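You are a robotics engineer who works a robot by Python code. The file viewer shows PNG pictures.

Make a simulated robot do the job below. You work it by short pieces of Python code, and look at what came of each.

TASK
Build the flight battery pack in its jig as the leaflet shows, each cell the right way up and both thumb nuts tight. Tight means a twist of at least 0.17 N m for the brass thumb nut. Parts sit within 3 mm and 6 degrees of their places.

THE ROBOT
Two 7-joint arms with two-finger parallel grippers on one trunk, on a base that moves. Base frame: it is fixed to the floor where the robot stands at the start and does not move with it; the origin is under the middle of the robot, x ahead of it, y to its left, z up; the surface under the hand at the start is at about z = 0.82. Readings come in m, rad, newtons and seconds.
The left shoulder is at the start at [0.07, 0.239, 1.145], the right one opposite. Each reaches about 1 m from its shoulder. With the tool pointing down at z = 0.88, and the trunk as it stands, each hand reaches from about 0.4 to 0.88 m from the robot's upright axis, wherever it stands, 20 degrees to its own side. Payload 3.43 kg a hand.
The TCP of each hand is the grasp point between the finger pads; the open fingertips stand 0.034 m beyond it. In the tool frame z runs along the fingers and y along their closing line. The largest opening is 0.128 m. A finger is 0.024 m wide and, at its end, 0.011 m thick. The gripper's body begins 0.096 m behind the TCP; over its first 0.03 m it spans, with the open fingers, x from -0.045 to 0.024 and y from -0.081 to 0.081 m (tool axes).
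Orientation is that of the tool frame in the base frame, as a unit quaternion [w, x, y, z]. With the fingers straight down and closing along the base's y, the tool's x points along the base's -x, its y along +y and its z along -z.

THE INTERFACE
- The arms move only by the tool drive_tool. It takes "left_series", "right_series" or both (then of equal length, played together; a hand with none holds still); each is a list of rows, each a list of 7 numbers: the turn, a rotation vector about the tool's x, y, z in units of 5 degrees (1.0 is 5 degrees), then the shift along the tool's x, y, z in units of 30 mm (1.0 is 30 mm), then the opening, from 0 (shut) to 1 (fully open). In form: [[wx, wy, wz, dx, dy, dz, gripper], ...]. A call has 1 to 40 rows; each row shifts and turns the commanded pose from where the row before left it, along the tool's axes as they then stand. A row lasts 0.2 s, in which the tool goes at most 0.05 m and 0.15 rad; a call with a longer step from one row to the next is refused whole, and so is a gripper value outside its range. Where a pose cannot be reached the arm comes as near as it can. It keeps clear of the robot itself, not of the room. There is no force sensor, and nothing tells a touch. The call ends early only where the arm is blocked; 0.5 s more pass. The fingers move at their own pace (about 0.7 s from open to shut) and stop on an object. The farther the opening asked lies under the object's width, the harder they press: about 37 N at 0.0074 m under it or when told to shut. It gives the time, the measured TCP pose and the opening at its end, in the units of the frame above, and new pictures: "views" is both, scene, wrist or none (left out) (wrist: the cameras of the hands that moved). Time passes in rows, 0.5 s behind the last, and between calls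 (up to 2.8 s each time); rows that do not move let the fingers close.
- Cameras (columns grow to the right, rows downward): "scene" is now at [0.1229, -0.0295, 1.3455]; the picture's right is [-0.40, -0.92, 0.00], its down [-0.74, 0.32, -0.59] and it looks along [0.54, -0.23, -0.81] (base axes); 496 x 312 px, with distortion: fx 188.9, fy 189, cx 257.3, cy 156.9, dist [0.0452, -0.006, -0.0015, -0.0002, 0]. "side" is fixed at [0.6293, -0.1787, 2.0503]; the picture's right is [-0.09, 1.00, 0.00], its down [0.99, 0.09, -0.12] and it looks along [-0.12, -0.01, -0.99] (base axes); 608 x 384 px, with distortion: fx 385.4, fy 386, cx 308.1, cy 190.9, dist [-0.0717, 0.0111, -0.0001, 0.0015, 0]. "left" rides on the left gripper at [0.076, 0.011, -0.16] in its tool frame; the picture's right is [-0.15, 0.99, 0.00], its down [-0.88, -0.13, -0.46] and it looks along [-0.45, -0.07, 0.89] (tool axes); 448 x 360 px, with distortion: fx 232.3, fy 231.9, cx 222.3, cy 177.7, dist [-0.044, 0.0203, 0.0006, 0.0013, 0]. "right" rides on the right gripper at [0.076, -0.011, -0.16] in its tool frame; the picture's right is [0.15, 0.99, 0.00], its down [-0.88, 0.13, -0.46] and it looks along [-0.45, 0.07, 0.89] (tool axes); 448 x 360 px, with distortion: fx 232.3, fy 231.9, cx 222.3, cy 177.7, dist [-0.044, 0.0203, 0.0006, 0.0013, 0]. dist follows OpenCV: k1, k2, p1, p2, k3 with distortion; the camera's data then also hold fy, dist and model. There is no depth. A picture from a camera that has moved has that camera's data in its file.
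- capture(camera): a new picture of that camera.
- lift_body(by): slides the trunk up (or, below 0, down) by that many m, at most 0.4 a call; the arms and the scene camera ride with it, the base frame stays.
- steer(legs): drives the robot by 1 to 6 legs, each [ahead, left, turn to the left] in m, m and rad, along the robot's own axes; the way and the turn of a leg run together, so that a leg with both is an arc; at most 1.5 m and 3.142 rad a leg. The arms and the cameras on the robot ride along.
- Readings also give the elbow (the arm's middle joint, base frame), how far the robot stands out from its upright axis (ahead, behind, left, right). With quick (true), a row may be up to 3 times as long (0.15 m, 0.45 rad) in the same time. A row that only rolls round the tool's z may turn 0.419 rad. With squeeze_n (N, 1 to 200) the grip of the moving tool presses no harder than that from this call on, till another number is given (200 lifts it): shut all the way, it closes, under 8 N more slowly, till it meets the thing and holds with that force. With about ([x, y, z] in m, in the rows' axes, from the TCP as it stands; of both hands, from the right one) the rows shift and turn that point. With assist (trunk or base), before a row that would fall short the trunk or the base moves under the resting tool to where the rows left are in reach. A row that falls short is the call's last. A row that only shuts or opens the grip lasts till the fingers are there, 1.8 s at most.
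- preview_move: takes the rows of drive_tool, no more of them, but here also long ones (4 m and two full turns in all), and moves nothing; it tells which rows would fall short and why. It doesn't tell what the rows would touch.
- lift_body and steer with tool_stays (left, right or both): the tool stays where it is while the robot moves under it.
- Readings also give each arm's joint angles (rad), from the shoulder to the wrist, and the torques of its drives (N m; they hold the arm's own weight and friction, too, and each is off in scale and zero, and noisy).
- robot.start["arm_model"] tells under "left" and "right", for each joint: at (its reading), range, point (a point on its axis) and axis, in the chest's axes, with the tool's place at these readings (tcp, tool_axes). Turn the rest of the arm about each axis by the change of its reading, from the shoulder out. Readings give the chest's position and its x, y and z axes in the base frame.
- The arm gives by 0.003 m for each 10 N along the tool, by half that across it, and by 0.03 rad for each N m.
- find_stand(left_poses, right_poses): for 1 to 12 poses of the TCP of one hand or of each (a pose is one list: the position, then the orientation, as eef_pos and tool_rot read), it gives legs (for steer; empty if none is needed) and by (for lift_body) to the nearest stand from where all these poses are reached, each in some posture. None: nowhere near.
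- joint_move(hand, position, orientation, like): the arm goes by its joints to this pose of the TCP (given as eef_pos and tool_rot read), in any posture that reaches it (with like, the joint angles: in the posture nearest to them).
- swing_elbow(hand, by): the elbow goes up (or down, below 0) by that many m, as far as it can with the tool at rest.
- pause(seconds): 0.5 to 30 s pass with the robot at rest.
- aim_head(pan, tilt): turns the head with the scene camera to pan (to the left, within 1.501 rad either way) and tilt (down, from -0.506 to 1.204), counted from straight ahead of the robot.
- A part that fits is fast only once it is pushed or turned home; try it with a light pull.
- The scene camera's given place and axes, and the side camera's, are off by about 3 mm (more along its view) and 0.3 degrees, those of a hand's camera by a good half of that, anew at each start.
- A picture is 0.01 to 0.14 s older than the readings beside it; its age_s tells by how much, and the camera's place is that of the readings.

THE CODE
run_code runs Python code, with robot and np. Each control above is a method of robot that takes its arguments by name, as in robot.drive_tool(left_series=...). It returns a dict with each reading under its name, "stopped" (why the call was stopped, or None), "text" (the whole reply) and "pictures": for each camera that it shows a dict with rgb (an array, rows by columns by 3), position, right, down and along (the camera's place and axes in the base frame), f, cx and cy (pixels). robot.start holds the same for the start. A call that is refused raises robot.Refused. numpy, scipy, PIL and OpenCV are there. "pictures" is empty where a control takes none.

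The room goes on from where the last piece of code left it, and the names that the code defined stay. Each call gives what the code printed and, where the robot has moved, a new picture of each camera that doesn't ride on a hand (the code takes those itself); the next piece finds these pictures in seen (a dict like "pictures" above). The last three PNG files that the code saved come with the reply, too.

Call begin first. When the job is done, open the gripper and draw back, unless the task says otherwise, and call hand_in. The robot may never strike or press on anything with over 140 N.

Request:
begin()

```text
The code runs in /workdir/runs/start0.
clock: 0.0
left_eef_pos: [0.5851, 0.1936, 1.162]
left_tool_rot: [-0.001, 0.0, 1.0, 0.001]
left_gripper_width: 0.1279
left_joint angles: [1.827, 0.597, -1.246, 1.646, -1.302, 2.011, -1.997]
left_joint torques: [26.8, -1.88, 5.15, 1.41, -0.23, -0.25, 0.35]
left_elbow: [0.4252, 0.4533, 1.2472]
right_eef_pos: [0.4561, -0.2536, 1.1263]
right_tool_rot: [-0.001, -0.001, 1.0, 0.001]
right_gripper_width: 0.1281
right_joint angles: [1.733, 0.852, -1.094, 2.115, -1.14, 2.009, -1.754]
right_joint torques: [18.37, -2.09, 7.04, -2.73, 0.17, 0.07, 0.05]
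right_elbow: [0.3675, -0.5431, 1.2113]
trunk travel left (down, up): [-0.625, 0.315]
robot x, y, heading: [0.0036, 0.0006, 0.001]
stands out: [0.639, 0.299, 0.536, 0.624]
chest position: [0.0054, -0.0, 1.1447]
chest axes: [[1.0, 0.0, -0.0041], [0.0, 1.0, 0.0004], [0.0041, -0.0004, 1.0]]
head pan, tilt: [-0.407, 0.937]
at 0 s; pictures: scene, side
```

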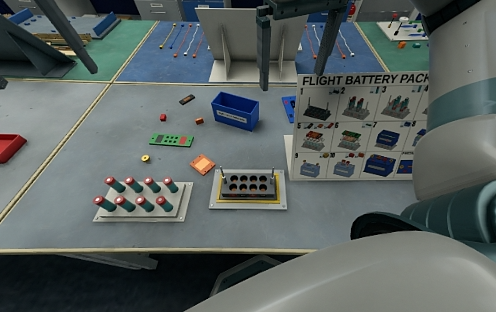

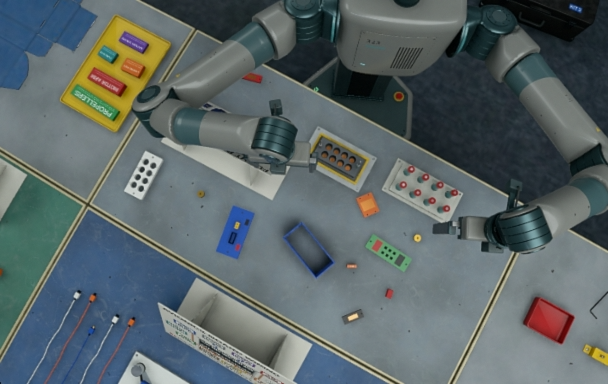

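```python
import numpy as np, cv2
from PIL import Image
print(robot.start.keys())
print(robot.start['arm_model'])
def save(p,name,s=2):
    im=Image.fromarray(p['rgb']) if isinstance(p,dict) else Image.fromarray(p)
    im=im.resize((im.width*s,im.height*s),Image.LANCZOS); im.save(name)
for c in ['left','right','scene']:
    r=robot.capture(camera=c)
    p=r['pictures'][c]
    print(c,{k:v for k,v in p.items() if k!='rgb'})
    save(p,c+'.png',3 if c=='scene' else 2)
print(r.keys())
```

```text
dict_keys(['stopped', 'text', 'clock', 'left_eef_pos', 'left_tool_rot', 'left_gripper_width', 'left_joint angles', 'left_joint torques', 'left_elbow', 'right_eef_pos', 'right_tool_rot', 'right_gripper_width', 'right_joint angles', 'right_joint torques', 'right_elbow', 'trunk travel left (down, up)', 'robot x, y, heading', 'stands out', 'chest position', 'chest axes', 'head pan, tilt', 'pictures', 'arm_model'])
{'left': {'at': [1.82771, 0.59673, -1.24599, 1.64602, -1.30184, 2.01044, -1.99631], 'range': [[-1.15192, 2.96706], [-0.40143, 2.56563], [-2.56563, 2.56563], [0.03491, 2.51327], [-2.86234, 2.86234], [-2.00713, 2.00713], [-3.00197, 3.00197]], 'point': [[0.0653, 0.1637, 0.0006], [0.0653, 0.2399, 0.0005], [0.168, 0.3121, 0.0279], [0.4218, 0.4551, 0.1064], [0.4888, 0.3827, 0.1607], [0.5737, 0.1941, 0.2588], [0.5741, 0.1941, 0.2038]], 'axis': [[0.0, -1.0, 0.0004], [-0.258, 0.0003, 0.9661], [-0.7991, -0.5621, -0.2132], [0.4178, -0.2642, -0.8693], [-0.371, 0.8238, -0.4287], [0.9105, 0.4134, 0.0063], [-0.0071, 0.0004, 1.0]], 'slides': [False, False, False, False, False, False, False], 'tcp': [0.5754, 0.194, 0.0228], 'tool_axes': [[-1.0, -0.0007, -0.0071], [-0.0007, 1.0, -0.0005], [0.0071, -0.0004, -1.0]]}, 'right': {'at': [1.73294, 0.85155, -1.0938, 2.11551, -1.13918, 2.00887, -1.75406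], 'range': [[-1.15192, 2.96706], [-0.40143, 2.56563], [-2.56563, 2.56563], [0.03491, 2.51327], [-2.86234, 2.86234], [-2.00713, 2.00713], [-3.00197, 3.00197]], 'point': [[0.0653, -0.1629, 0.0007], [0.0653, -0.239, 0.0007], [0.1488, -0.3357, 0.0148], [0.3627, -0.5422, 0.0659], [0.4082, -0.4574, 0.1242], [0.4453, -0.2535, 0.2215], [0.4457, -0.2535, 0.1665]], 'axis': [[0.0, -1.0, 0.0004], [0.1654, -0.0004, -0.9862], [0.6498, -0.7522, 0.1092], [-0.4876, -0.3022, 0.8191], [0.1621, 0.8905, 0.425], [-0.9832, 0.1824, -0.0071], [0.0072, -0.0005, -1.0]], 'slides': [False, False, False, False, False, False, False], 'tcp': [0.447, -0.2536, -0.0145], 'tool_axes': [[-1.0, 0.0002, -0.0072], [0.0002, 1.0, -0.0004], [0.0072, -0.0005, -1.0]]}}
left {'position': array([0.5101, 0.2049, 1.3233]), 'right': array([1.448e-01, 9.894e-01, 8.000e-04]), 'down': array([ 0.8811, -0.1293,  0.455 ]), 'along': array([ 0.4502, -0.0652, -0.8905]), 'f': 232.3, 'cx': 222.3, 'cy': 177.7, 'fy': 231.9, 'dist': array([-0.044 ,  0.0203,  0.0006,  0.0013,  0.    ]), 'model': 'radial', 'age_s': 0.043}
right {'position': array([ 0.3796, -0.265 ,  1.285 ]), 'right': array([-1.477e-01,  9.891e-01, -3.000e-04]), 'down': array([0.8806, 0.1317, 0.4551]), 'along': array([ 0.4501,  0.0671, -0.8905]), 'f': 232.3, 'cx': 222.3, 'cy': 177.7, 'fy': 231.9, 'dist': array([-0.044 ,  0.0203,  0.0006,  0.0013,  0.    ]), 'model': 'radial', 'age_s': 0.038}
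scene {'position': array([ 0.1229, -0.0295,  1.3455]), 'right': array([-0.3954, -0.9185,  0.0013]), 'down': array([-0.7431,  0.3191, -0.5882]), 'along': array([ 0.5398, -0.2335, -0.8087]), 'f': 188.9, 'cx': 257.3, 'cy': 156.9, 'fy': 189.0, 'dist': array([ 0.0452, -0.006 , -0.0015, -0.0002,  0.    ]), 'model': 'radial', 'age_s': 0.017}
dict_keys(['stopped', 'text', 'taken', 'pictures'])
at 0 s; pictures: left.png, right.png, scene.png
```

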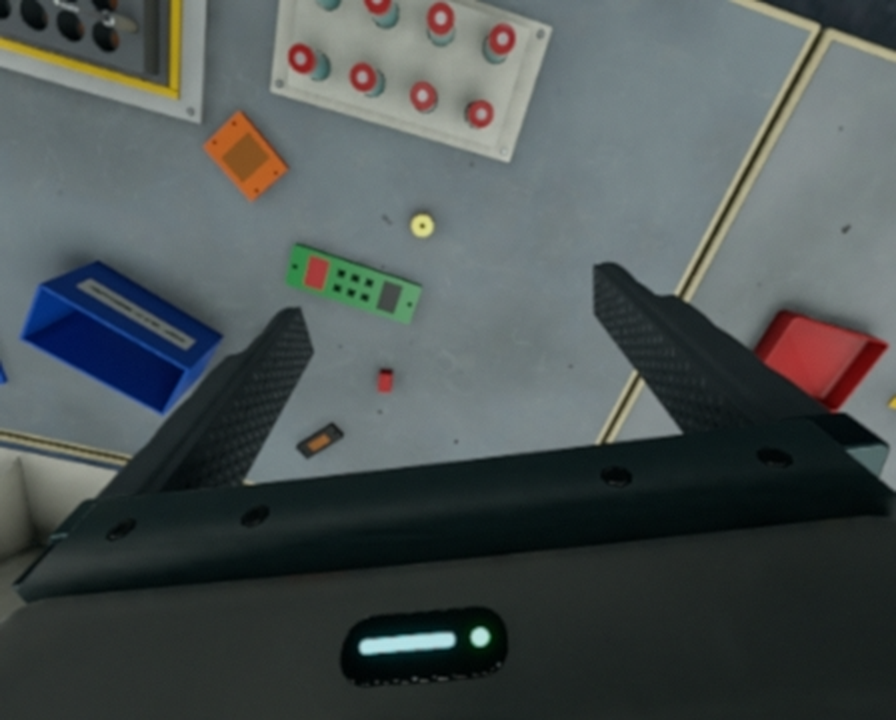

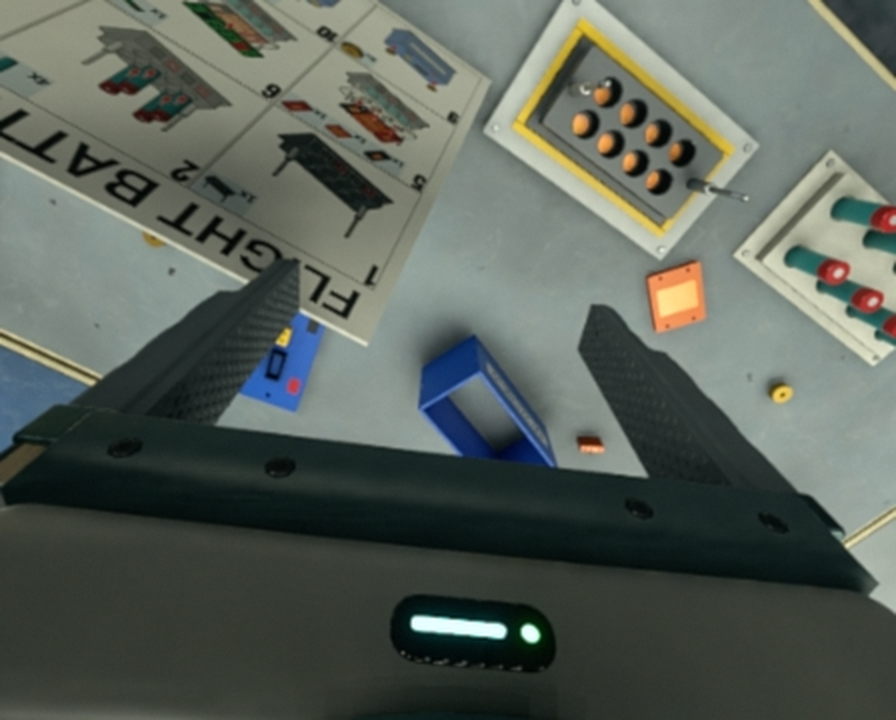

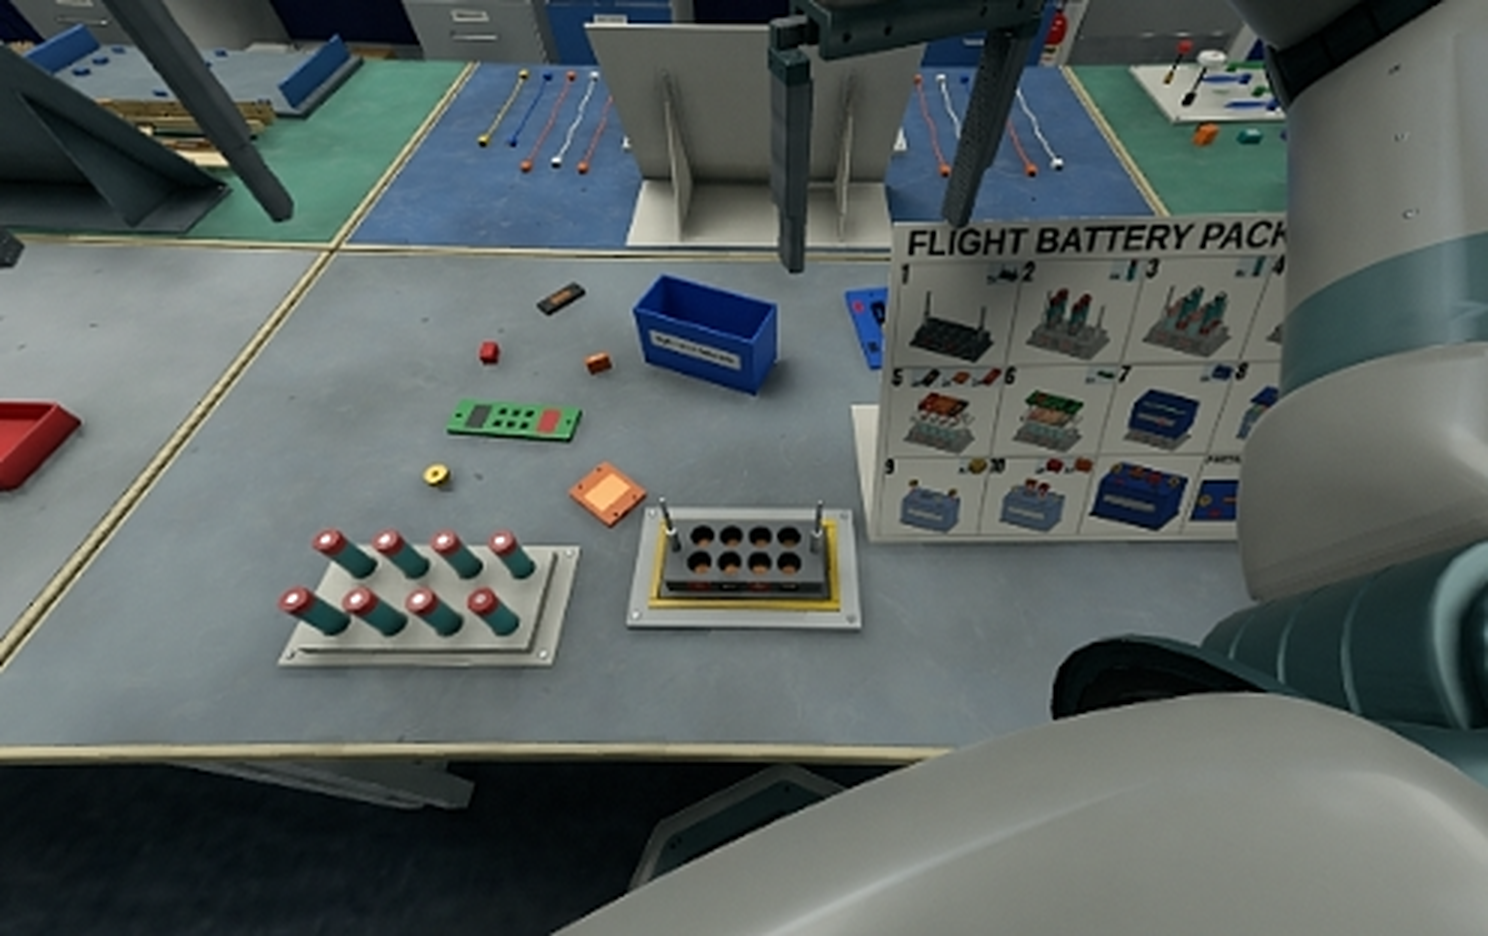

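```python
from scipy.spatial.transform import Rotation as Rot
def K(p): return np.array([[p['f'],0,p['cx']],[0,p.get('fy',p['f']),p['cy']],[0,0,1.]])
def Rc(p):
    M=np.array([p['right'],p['down'],p['along']],float)
    u,_,vt=np.linalg.svd(M); return u@vt
def ray(p,uv):
    uv=np.array(uv,float).reshape(-1,1,2)
    n=cv2.undistortPointsIter(uv,K(p),np.array(p['dist'],float),None,None,(3,50,1e-9)).reshape(-1,2)
    d=np.c_[n,np.ones(len(n))]@Rc(p)
    return d/np.linalg.norm(d,axis=1,keepdims=True)
def onz(p,uv,z):
    d=ray(p,uv); o=np.array(p['position'])
    t=(z-o[2])/d[:,2]
    r=o+d*t[:,None]
    return r[0] if np.ndim(uv)==1 else r
def proj(p,P):
    P=np.array(P,float); one=P.ndim==1; P=P.reshape(-1,3)
    X=(P-np.array(p['position']))@Rc(p).T
    uv,_=cv2.projectPoints(X.reshape(-1,1,3),np.zeros(3),np.zeros(3),K(p),np.array(p['dist'],float))
    uv=uv.reshape(-1,2)
    return uv[0] if one else uv
def tri(obs):
    A=np.zeros((3,3));b=np.zeros(3);L=[]
    for p,uv in obs:
        d=ray(p,uv)[0];o=np.array(p['position']);M=np.eye(3)-np.outer(d,d);A+=M;b+=M@o;L.append((M,o))
    X=np.linalg.solve(A,b)
    return X,[float(np.linalg.norm(M@(X-o))) for M,o in L]
def cap(c): return robot.capture(camera=c)['pictures'][c]
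def crop(p,box,name,s=4):
    im=Image.fromarray(p['rgb'] if isinstance(p,dict) else p).crop(box)
    im.resize((im.width*s,im.height*s),Image.BICUBIC).save(name)
np.set_printoptions(precision=4,suppress=True,linewidth=150)
side0=cap('side'); scene0=cap('scene')
print({k:v for k,v in side0.items() if k!='rgb'})
crop(side0,(100,60,520,350),'side.png',4)
crop(scene0,(280,60,440,190),'leaf.png',8)
for n,uv in dict(jig=(343,159),rack=(424,190),cu=(368,205),green=(388,253),nut1=(418,238),sleeve=(308,249),lid=(235,232),nut2=(202,194),white=(144,174),red=(389,293),orange=(351,266),black=(352,317)).items():
    print(n,onz(side0,uv,0.82))
```

```text
{'position': array([ 0.6293, -0.1787,  2.0503]), 'right': array([-0.088 ,  0.9961,  0.    ]), 'down': array([ 0.9888,  0.0873, -0.1209]), 'along': array([-0.1205, -0.0106, -0.9927]), 'f': 385.4, 'cx': 308.1, 'cy': 190.9, 'fy': 386.0, 'dist': array([-0.0717,  0.0111, -0.0001,  0.0015,  0.    ]), 'model': 'radial', 'age_s': 0.033}
jig [ 0.3661 -0.088   0.82  ]
rack [0.4441 0.1812 0.82  ]
cu [0.5084 0.0034 0.82  ]
green [0.6548 0.0775 0.82  ]
nut1 [0.5996 0.1702 0.82  ]
sleeve [ 0.6642 -0.176   0.82  ]
lid [ 0.6318 -0.4124  0.82  ]
nut2 [ 0.5202 -0.5328  0.82  ]
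white [ 0.4719 -0.7334  0.82  ]
red [0.7788 0.0892 0.82  ]
orange [ 0.7053 -0.0363  0.82  ]
black [ 0.8619 -0.021   0.82  ]
at 0 s; pictures: side.png, leaf.png
```

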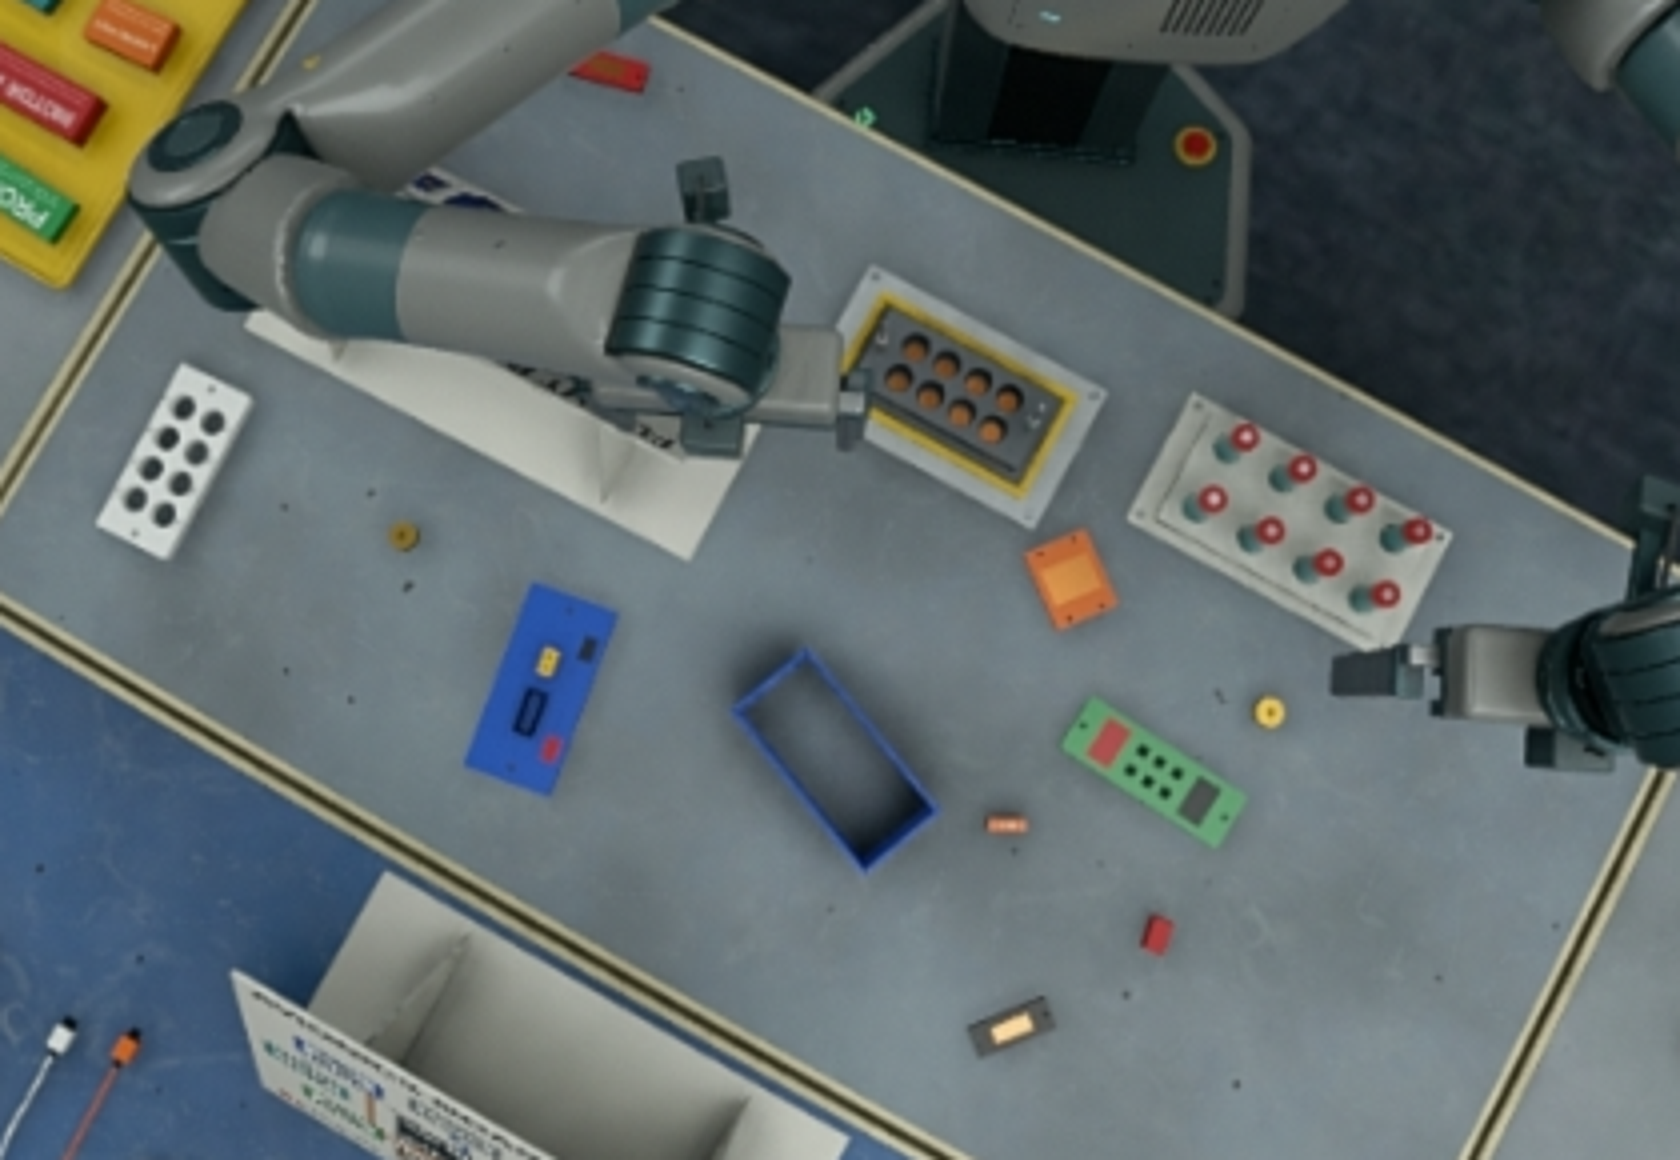

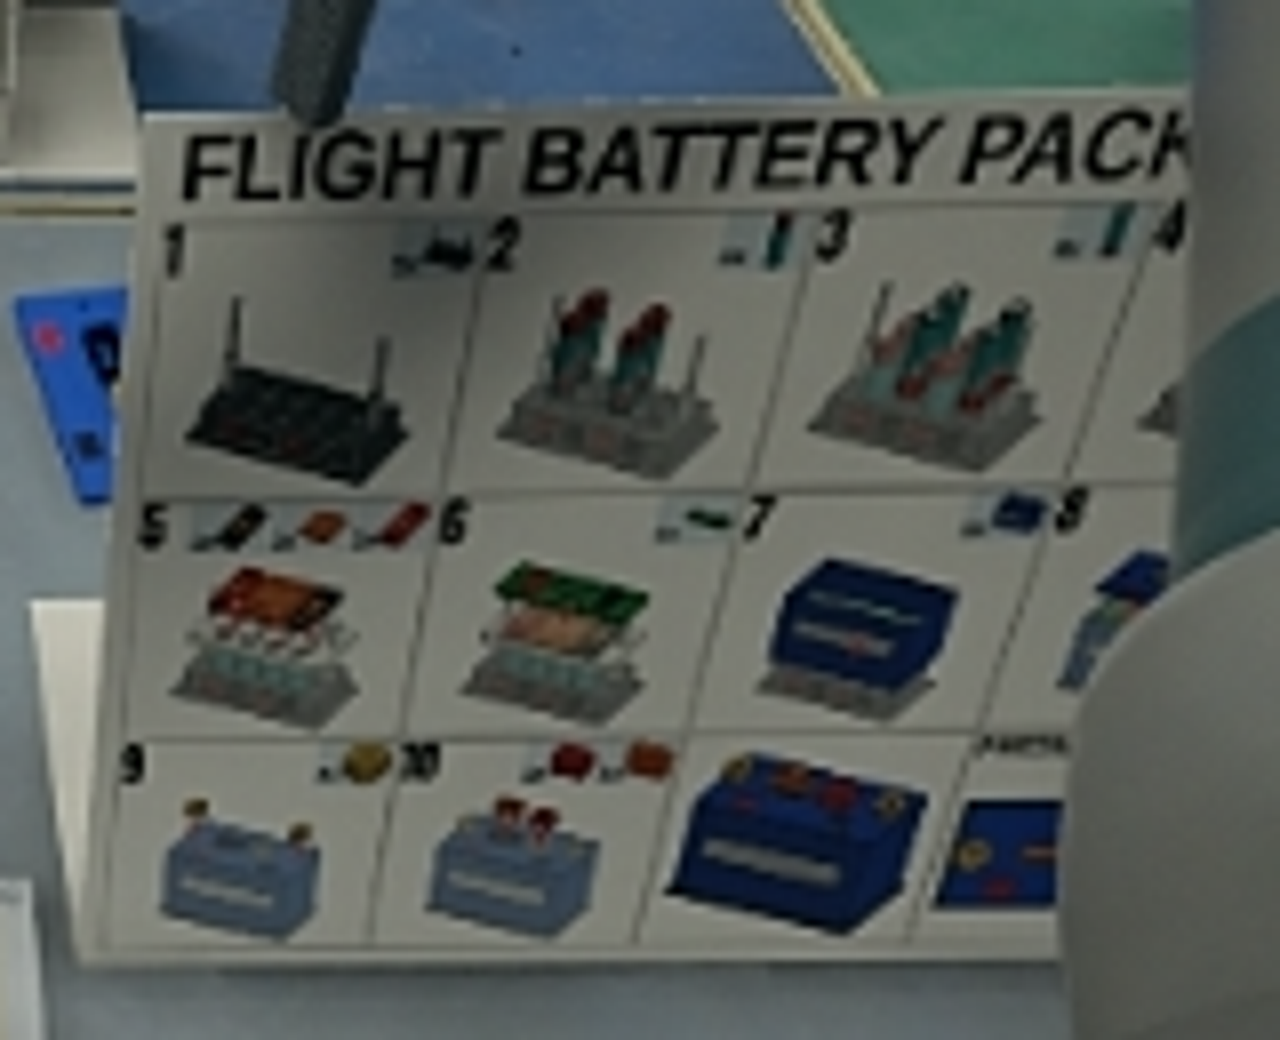

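```python
R0=cap('right'); L0=cap('left')
print('TL',tri([(scene0,(298,74.4)),(R0,(183,171.7))]))
print('BL',tri([(scene0,(290,181)),(R0,(245,40))]))
for uv in [(209,209),(287,209.5),(214,169.5),(284,170)]:
    print(onz(scene0,uv,0.826))
print(onz(scene0,[(0,249),(316,251)],0.82))
print(onz(side0,[(100+610/4,60+72/4),(100+247/4,60+322/4),(100+690/4,60+558/4)],0.82))
def q2R(q): return Rot.from_quat([q[1],q[2],q[3],q[0]]).as_matrix()
def R2q(R):
    q=Rot.from_matrix(R).as_quat(); return [q[3],q[0],q[1],q[2]]
print(robot.start['text'][:600])
```

```text
TL (array([ 0.4757, -0.2871,  1.0933]), [3.465481554647405e-05, 3.4654815546559956e-05])
BL (array([ 0.3421, -0.2327,  0.8333]), [0.0009855589021928364, 0.0009855589021929116])
[0.3566 0.0174 0.826 ]
[ 0.2682 -0.184   0.826 ]
[ 0.4786 -0.0309  0.826 ]
[ 0.3875 -0.2382  0.826 ]
[[ 0.4648  0.5005  0.82  ]
 [ 0.1482 -0.2011  0.82  ]]
[[ 0.1161 -0.4119  0.82  ]
 [ 0.3555 -0.6896  0.82  ]
 [ 0.5177 -0.3033  0.82  ]]
clock: 0.0
left_eef_pos: [0.5851, 0.1936, 1.162]
left_tool_rot: [-0.001, 0.0, 1.0, 0.001]
left_gripper_width: 0.1279
left_joint angles: [1.827, 0.597, -1.246, 1.646, -1.302, 2.011, -1.997]
left_joint torques: [26.8, -1.88, 5.15, 1.41, -0.23, -0.25, 0.35]
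left_elbow: [0.4252, 0.4533, 1.2472]
right_eef_pos: [0.4561, -0.2536, 1.1263]
right_tool_rot: [-0.001, -0.001, 1.0, 0.001]
right_gripper_width: 0.1281
right_joint angles: [1.733, 0.852, -1.094, 2.115, -1.14, 2.009, -1.754]
right_joint torques: [18.37, -2.09, 7.04, -2.73, 0.17, 0.07, 0.05]
right_elbow: [0.3675, -0.5431, 1.2113]
trunk travel lef
at 0 s; pictures: none, as the robot has not moved
```

```python
S=dict(robot.start); LOG=[]
G={'left':1.0,'right':1.0}
def upd(r):
    global S
    if 'left_eef_pos' in r: S=r
    if r.get('stopped'): print('STOPPED:',r['stopped'])
    return r
def pose(h): return np.array(S[h+'_eef_pos'],float), q2R(np.array(S[h+'_tool_rot'])/np.linalg.norm(S[h+'_tool_rot']))
def rows_between(p0,R0,p1,R1,g,step=0.03,astep=0.12,nmin=1):
    rv=Rot.from_matrix(R0.T@R1).as_rotvec()
    n=max(nmin,int(np.ceil(np.linalg.norm(p1-p0)/step)),int(np.ceil(np.linalg.norm(rv)/astep)))
    rows=[];Rp=R0
    for i in range(n):
        d=Rp.T@((p1-p0)/n)
        rows.append(list(rv/n/np.radians(5))+list(d/0.03)+[float(g)])
        Rp=Rp@Rot.from_rotvec(rv/n).as_matrix()
    return [[float(x) for x in r] for r in rows]
def drive(h,rows,**kw):
    r=None
    for i in range(0,len(rows),40):
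        r=upd(robot.drive_tool(**{h+'_series':rows[i:i+40]},**kw))
        if r['stopped']: break
    return r
def move(h,p=None,R=None,g=None,step=0.03,astep=0.12,quiet=False,**kw):
    p0,R0=pose(h)
    p=p0 if p is None else np.array(p,float); R=R0 if R is None else R
    if g is not None: G[h]=g
    r=drive(h,rows_between(p0,R0,p,R,G[h],step,astep),**kw)
    p1,R1=pose(h)
    if not quiet: print(h,'at',p1,'err mm',np.round((p1-p)*1000,1),'deg',np.round(np.degrees(Rot.from_matrix(R1@R.T).as_rotvec()),2),'w',S[h+'_gripper_width'])
    return r
r=move('right',pose('right')[0]+[0,0,0.06])
print(r['text'])
r=upd(robot.lift_body(by=0.05)); print(r['text'])
```

```text
right at [ 0.4564 -0.2538  1.1845] err mm [ 0.3 -0.2 -1.8] deg [0. 0. 0.] w 0.1281
clock: 2.0
left_eef_pos: [0.5855, 0.1936, 1.1622]
left_tool_rot: [-0.001, 0.0, 1.0, 0.001]
left_gripper_width: 0.1279
left_joint angles: [1.826, 0.597, -1.246, 1.646, -1.304, 2.011, -1.997]
left_joint torques: [26.7, -1.99, 6.28, 1.16, -0.26, -0.22, 0.31]
left_elbow: [0.43, 0.4561, 1.2512]
right_eef_pos: [0.4564, -0.2538, 1.1845]
right_tool_rot: [-0.001, -0.001, 1.0, 0.001]
right_gripper_width: 0.1281
right_joint angles: [1.922, 0.833, -1.192, 2.009, -1.042, 2.016, -1.796]
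right_joint torques: [18.56, -4.51, 6.87, -3.34, 0.17, -0.01, 0.08]
right_elbow: [0.3599, -0.5343, 1.266]
right joints allow a turn about the tool's z of: [5.411, -1.047]
trunk travel left (down, up): [-0.625, 0.315]
robot x, y, heading: [0.0036, 0.0006, 0.001]
stands out: [0.639, 0.299, 0.536, 0.616]
chest position: [0.0053, -0.0001, 1.146]
chest axes: [[1.0, 0.0, -0.004], [0.0, 1.0, 0.0003], [0.004, -0.0003, 1.0]]
head pan, tilt: [-0.407, 0.937]
clock: 3.3
left_eef_pos: [0.586, 0.1929, 1.2121]
left_tool_rot: [-0.002, 0.0, 1.0, 0.001]
left_gripper_width: 0.1279
left_joint angles: [1.831, 0.593, -1.244, 1.639, -1.3, 2.016, -1.998]
left_joint torques: [27.64, -1.3, 6.9, 2.11, -0.13, -0.37, 0.35]
left_elbow: [0.4269, 0.4531, 1.2984]
right_eef_pos: [0.4565, -0.2528, 1.2363]
right_tool_rot: [-0.002, -0.001, 1.0, 0.001]
right_gripper_width: 0.1281
right_joint angles: [1.939, 0.833, -1.204, 2.002, -1.033, 2.012, -1.799]
right_joint torques: [18.76, -4.73, 7.21, -3.38, 0.25, 0.15, 0.09]
right_elbow: [0.358, -0.5371, 1.315]
trunk travel left (down, up): [-0.675, 0.265]
robot x, y, heading: [0.0036, 0.0006, 0.001]
stands out: [0.64, 0.299, 0.535, 0.615]
chest position: [0.0053, 0.0006, 1.1917]
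chest axes: [[1.0, 0.0, -0.0043], [0.0, 1.0, 0.0004], [0.0043, -0.0004, 1.0]]
head pan, tilt: [-0.407, 0.937]
at 3 s; pictures: scene, side
```

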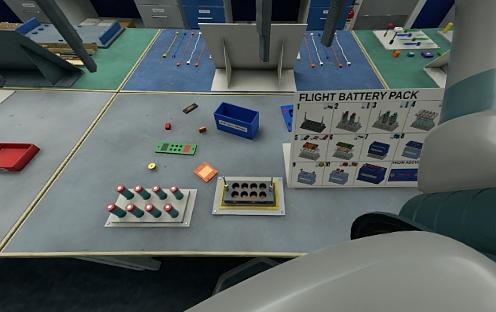

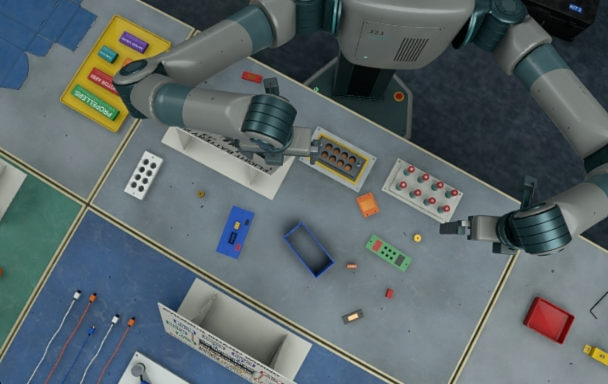

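```python
TH=np.radians(-24.0)
def Rz(a): return Rot.from_rotvec([0,0,a]).as_matrix()
RT=Rz(TH)   # table frame axes: a (away), l (left), z
def B(p): return np.array(p,float)@RT.T
def T(p): return np.array(p,float)@RT
def base():
    x,y,h=S['robot x, y, heading']; t=T([x,y,0]); return np.array([t[0],t[1],np.degrees(h-TH)])
def goto_base(a,l,hd=0.0,**kw):
    x,y,h=S['robot x, y, heading']; tgt=B([a,l,0]); d=Rz(h).T@(tgt-np.array([x,y,0]))
    dh=TH+np.radians(hd)-h
    legs=[[float(d[0]),float(d[1]),0.0]]
    if abs(dh)>0.006: legs.append([0,0,float(dh)])
    r=upd(robot.steer(legs=legs,**kw)); print('base',base()); return r
r=goto_base(-0.30,-0.03)
r=upd(robot.aim_head(pan=-0.2,tilt=0.7))
print(r['text'])
```

```text
base [-0.3036 -0.0309 -0.2361]
clock: 7.9
left_eef_pos: [0.3274, 0.032, 1.2135]
left_tool_rot: [-0.001, 0.208, 0.978, 0.001]
left_gripper_width: 0.1279
left_joint angles: [1.833, 0.593, -1.244, 1.639, -1.299, 2.016, -1.998]
left_joint torques: [27.88, -1.74, 6.37, 2.74, -0.33, -0.41, 0.47]
left_elbow: [0.2867, 0.335, 1.2979]
right_eef_pos: [0.0287, -0.3224, 1.2368]
right_tool_rot: [-0.001, 0.208, 0.978, 0.0]
right_gripper_width: 0.1281
right_joint angles: [1.941, 0.831, -1.204, 2.0, -1.033, 2.014, -1.801]
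right_joint torques: [18.05, -4.18, 6.93, -3.3, 0.17, 0.06, 0.05]
right_elbow: [-0.1764, -0.5419, 1.3127]
trunk travel left (down, up): [-0.672, 0.268]
robot x, y, heading: [-0.2899, 0.0953, -0.421]
stands out: [0.639, 0.299, 0.535, 0.615]
chest position: [-0.2812, 0.0917, 1.1913]
chest axes: [[0.9133, -0.4072, -0.0041], [0.4072, 0.9133, 0.0003], [0.0036, -0.0019, 1.0]]
head pan, tilt: [-0.199, 0.698]
at 8 s; pictures: scene, side
```

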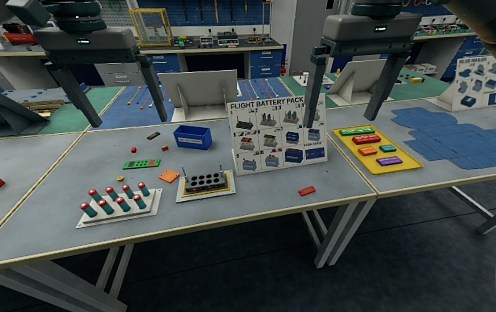

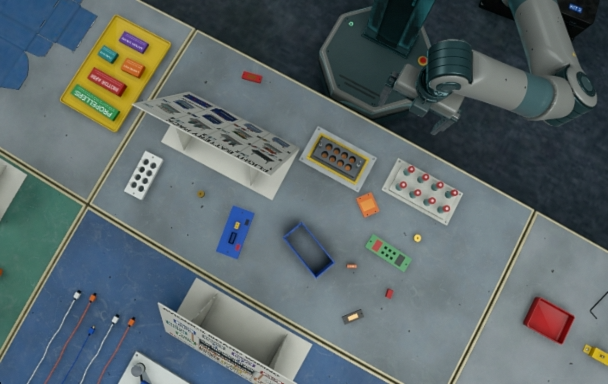

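```python
def pose(h): 
    return T(S[h+'_eef_pos']), RT.T@q2R(np.array(S[h+'_tool_rot'])/np.linalg.norm(S[h+'_tool_rot']))
def toT(p):
    q=dict(p)
    for k in ['position','right','down','along']: q[k]=T(p[k])
    return q
def cap(c):
    p=toT(robot.capture(camera=c)['pictures'][c])
    if c in('left','right'): p['tcp'],p['Rt']=pose(c); p['w']=S[c+'_gripper_width']; p['hand']=c
    return p
RD=np.diag([-1.,1,-1])
def ori(yaw=0,pitch=0,roll=0):
    # yaw about vertical (deg), pitch tips the fingers forward (+a), roll about tool z
    return Rz(np.radians(yaw))@Rot.from_rotvec([0,-np.radians(pitch),0]).as_matrix()@RD@Rz(np.radians(roll))
CAMP={'left':np.array([0.076,0.011,-0.16]),'right':np.array([0.076,-0.011,-0.16])}
def preview(h,p,R):
    p0,R0=pose(h); r=robot.preview_move(**{h+'_series':rows_between(p0,R0,np.array(p,float),R,G[h],0.045,0.14)[:40]}); print(r['text'][:700]); return r
sd=cap('side'); sc=cap('scene')
print('TR',tri([(sd,(133,105)),(sc,(325,95))]),'TL',tri([(sd,(272,178)),(sc,(226,103))]))
print('BR',onz(sc,(327,162),0.833),'BL',onz(sc,(235,176),0.833), 'red',onz(sd,(252,77),0.82))
print(pose('right'),pose('left'))
LB=np.array([0.407,-0.072,0.833]); LU=np.array([0.144,0,0.26]); LU/=np.linalg.norm(LU); LN=np.array([-LU[2],0,LU[0]])
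def leafpose(s,t,d=0.25,pitch=47):
    R=ori(0,pitch); c=LB+np.array([0,-s,0])+LU*t+LN*d
    return c-R@CAMP['right'],R
p,R=leafpose(0.19,0.16,0.32); print(p); preview('right',p,R)
```

```text
TR (array([ 0.5683, -0.4889,  1.0805]), [0.004701250337619757, 0.00470125033761971]) TL (array([ 0.5608, -0.0638,  1.0881]), [0.00379894657621114, 0.003798946576211082])
BR [ 0.4112 -0.4883  0.833 ] BL [ 0.4058 -0.0662  0.833 ] red [ 0.2714 -0.3323  0.82  ]
(array([ 0.1574, -0.2829,  1.2368]), array([[-1.    ,  0.0002, -0.002 ],
       [ 0.0002,  1.    , -0.0004],
       [ 0.002 , -0.0004, -1.    ]])) (array([0.2861, 0.1624, 1.2135]), array([[-1.    ,  0.0002, -0.0024],
       [ 0.0002,  1.    ,  0.0015],
       [ 0.0024,  0.0015, -1.    ]]))
[ 0.3734 -0.251   1.0745]
every row is in reach
at 8 s; pictures: scene, side
```

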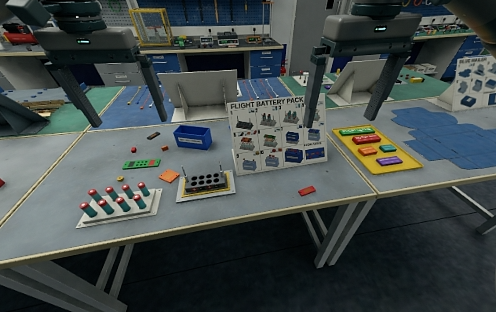

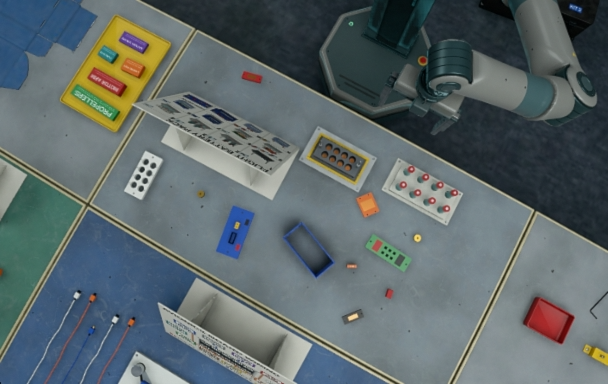

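```python
def rect(p,O,U,V,w,h,res):
    # O top-left, U right, V down ; w,h in m
    xs=np.arange(0,w,res); ys=np.arange(0,h,res)
    X,Y=np.meshgrid(xs,ys); P=np.array(O)+X[...,None]*np.array(U)+Y[...,None]*np.array(V)
    Xc=(P.reshape(-1,3)-p['position'])@Rc(p).T
    x=Xc[:,0]/Xc[:,2]; y=Xc[:,1]/Xc[:,2]; k1,k2,p1,p2,k3=p['dist']; r2=x*x+y*y; f=1+k1*r2+k2*r2*r2+k3*r2**3
    u=p['f']*(x*f+2*p1*x*y+p2*(r2+2*x*x))+p['cx']; v=p['fy']*(y*f+p1*(r2+2*y*y)+2*p2*x*y)+p['cy']
    bad=(Xc[:,2]<=0)|(r2>4); u[bad]=-10
    return cv2.remap(p['rgb'],u.reshape(X.shape).astype(np.float32),v.reshape(X.shape).astype(np.float32),cv2.INTER_CUBIC)
def leafrect(p,s0,s1,t0,t1,res): return rect(p,LB+np.array([0,-s0,0])+LU*t1,[0,-1,0],-LU,s1-s0,t1-t0,res)
p,R=leafpose(0.21,0.15,0.30); move('right',p,R)
c=cap('right'); save(np.rot90(c['rgb'],2).copy(),'a.png',3)
Image.fromarray(leafrect(c,-0.02,0.44,-0.02,0.32,0.0003)).save('b.png')
```

```text
right at [ 0.3847 -0.2723  1.0567] err mm [-1.4 -1.3  0.7] deg [-0.09  0.03  0.19] w 0.1281
at 11 s; pictures: scene, side, a.png, b.png
```

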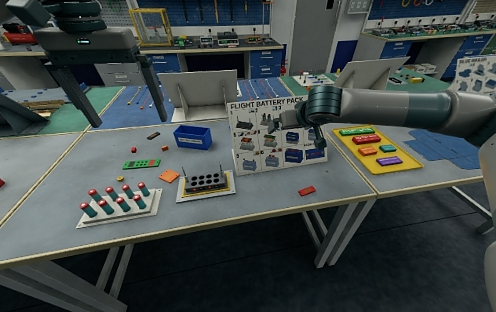

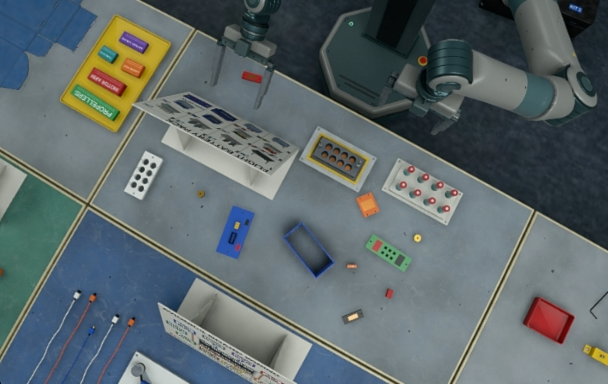

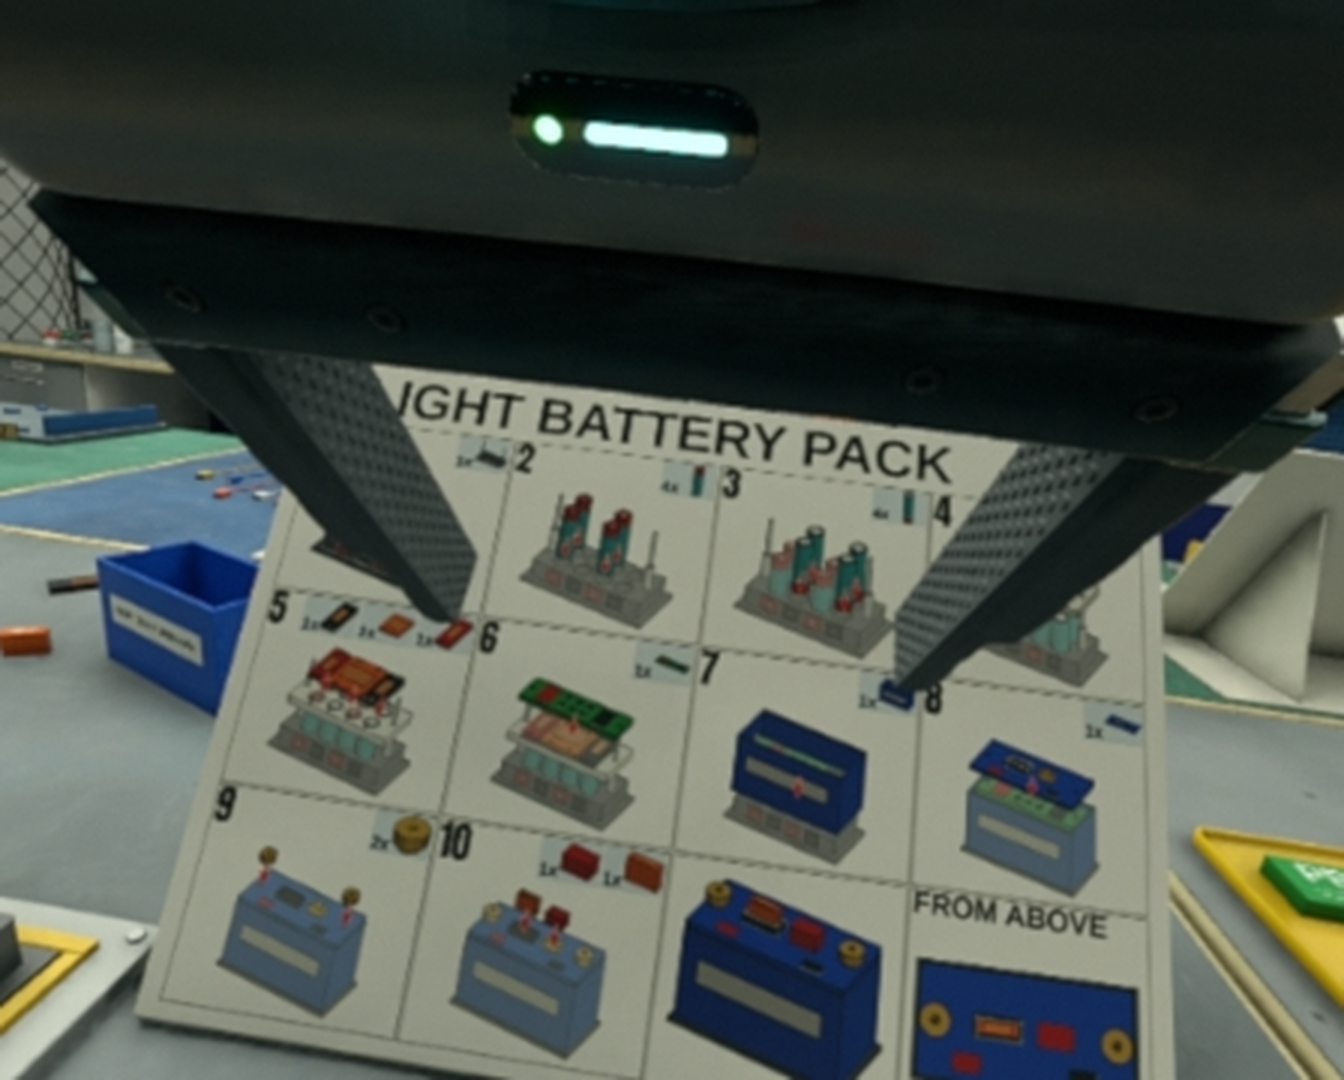

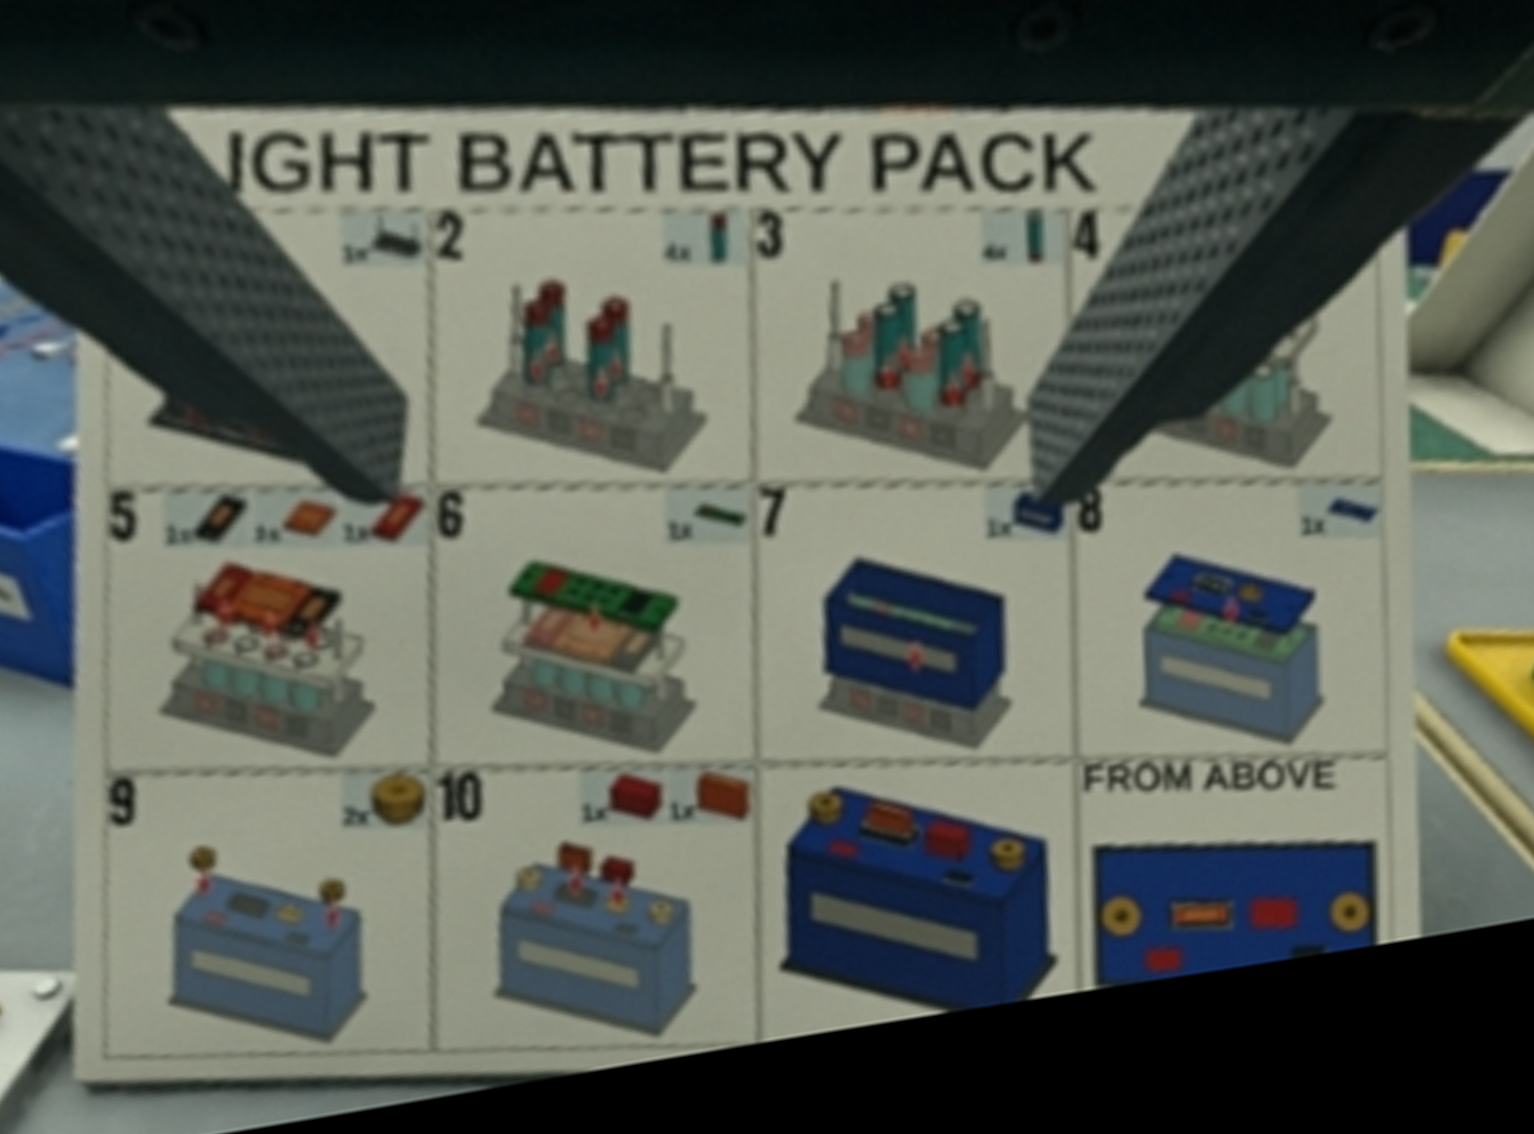

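```python
LV=[]
for i,(s,t) in enumerate([(0.11,0.235),(0.30,0.235),(0.31,0.10)]):
    p,R=leafpose(s,t,0.24); move('right',p,R)
    c=cap('right'); LV.append(c)
Image.fromarray(leafrect(LV[0],0,0.22,0.08,0.27,0.00015)).save('a.png')
Image.fromarray(leafrect(LV[1],0.19,0.41,0.08,0.27,0.00015)).save('b.png')
Image.fromarray(leafrect(LV[2],0.19,0.41,-0.01,0.18,0.00015)).save('c.png')
```

```text
right at [ 0.4806 -0.1715  1.1014] err mm [ 0.9 -0.5  0.1] deg [-0.05 -0.01 -0.19] w 0.1281
right at [ 0.4794 -0.3606  1.1014] err mm [-0.3  0.4  0.1] deg [-0.05 -0.01 -0.19] w 0.1281
right at [ 0.4156 -0.371   0.9818] err mm [ 1.3 -0.  -1.4] deg [ 0.14 -0.07  0.27] w 0.1281
at 16 s; pictures: scene, side, a.png, b.png, c.png
```

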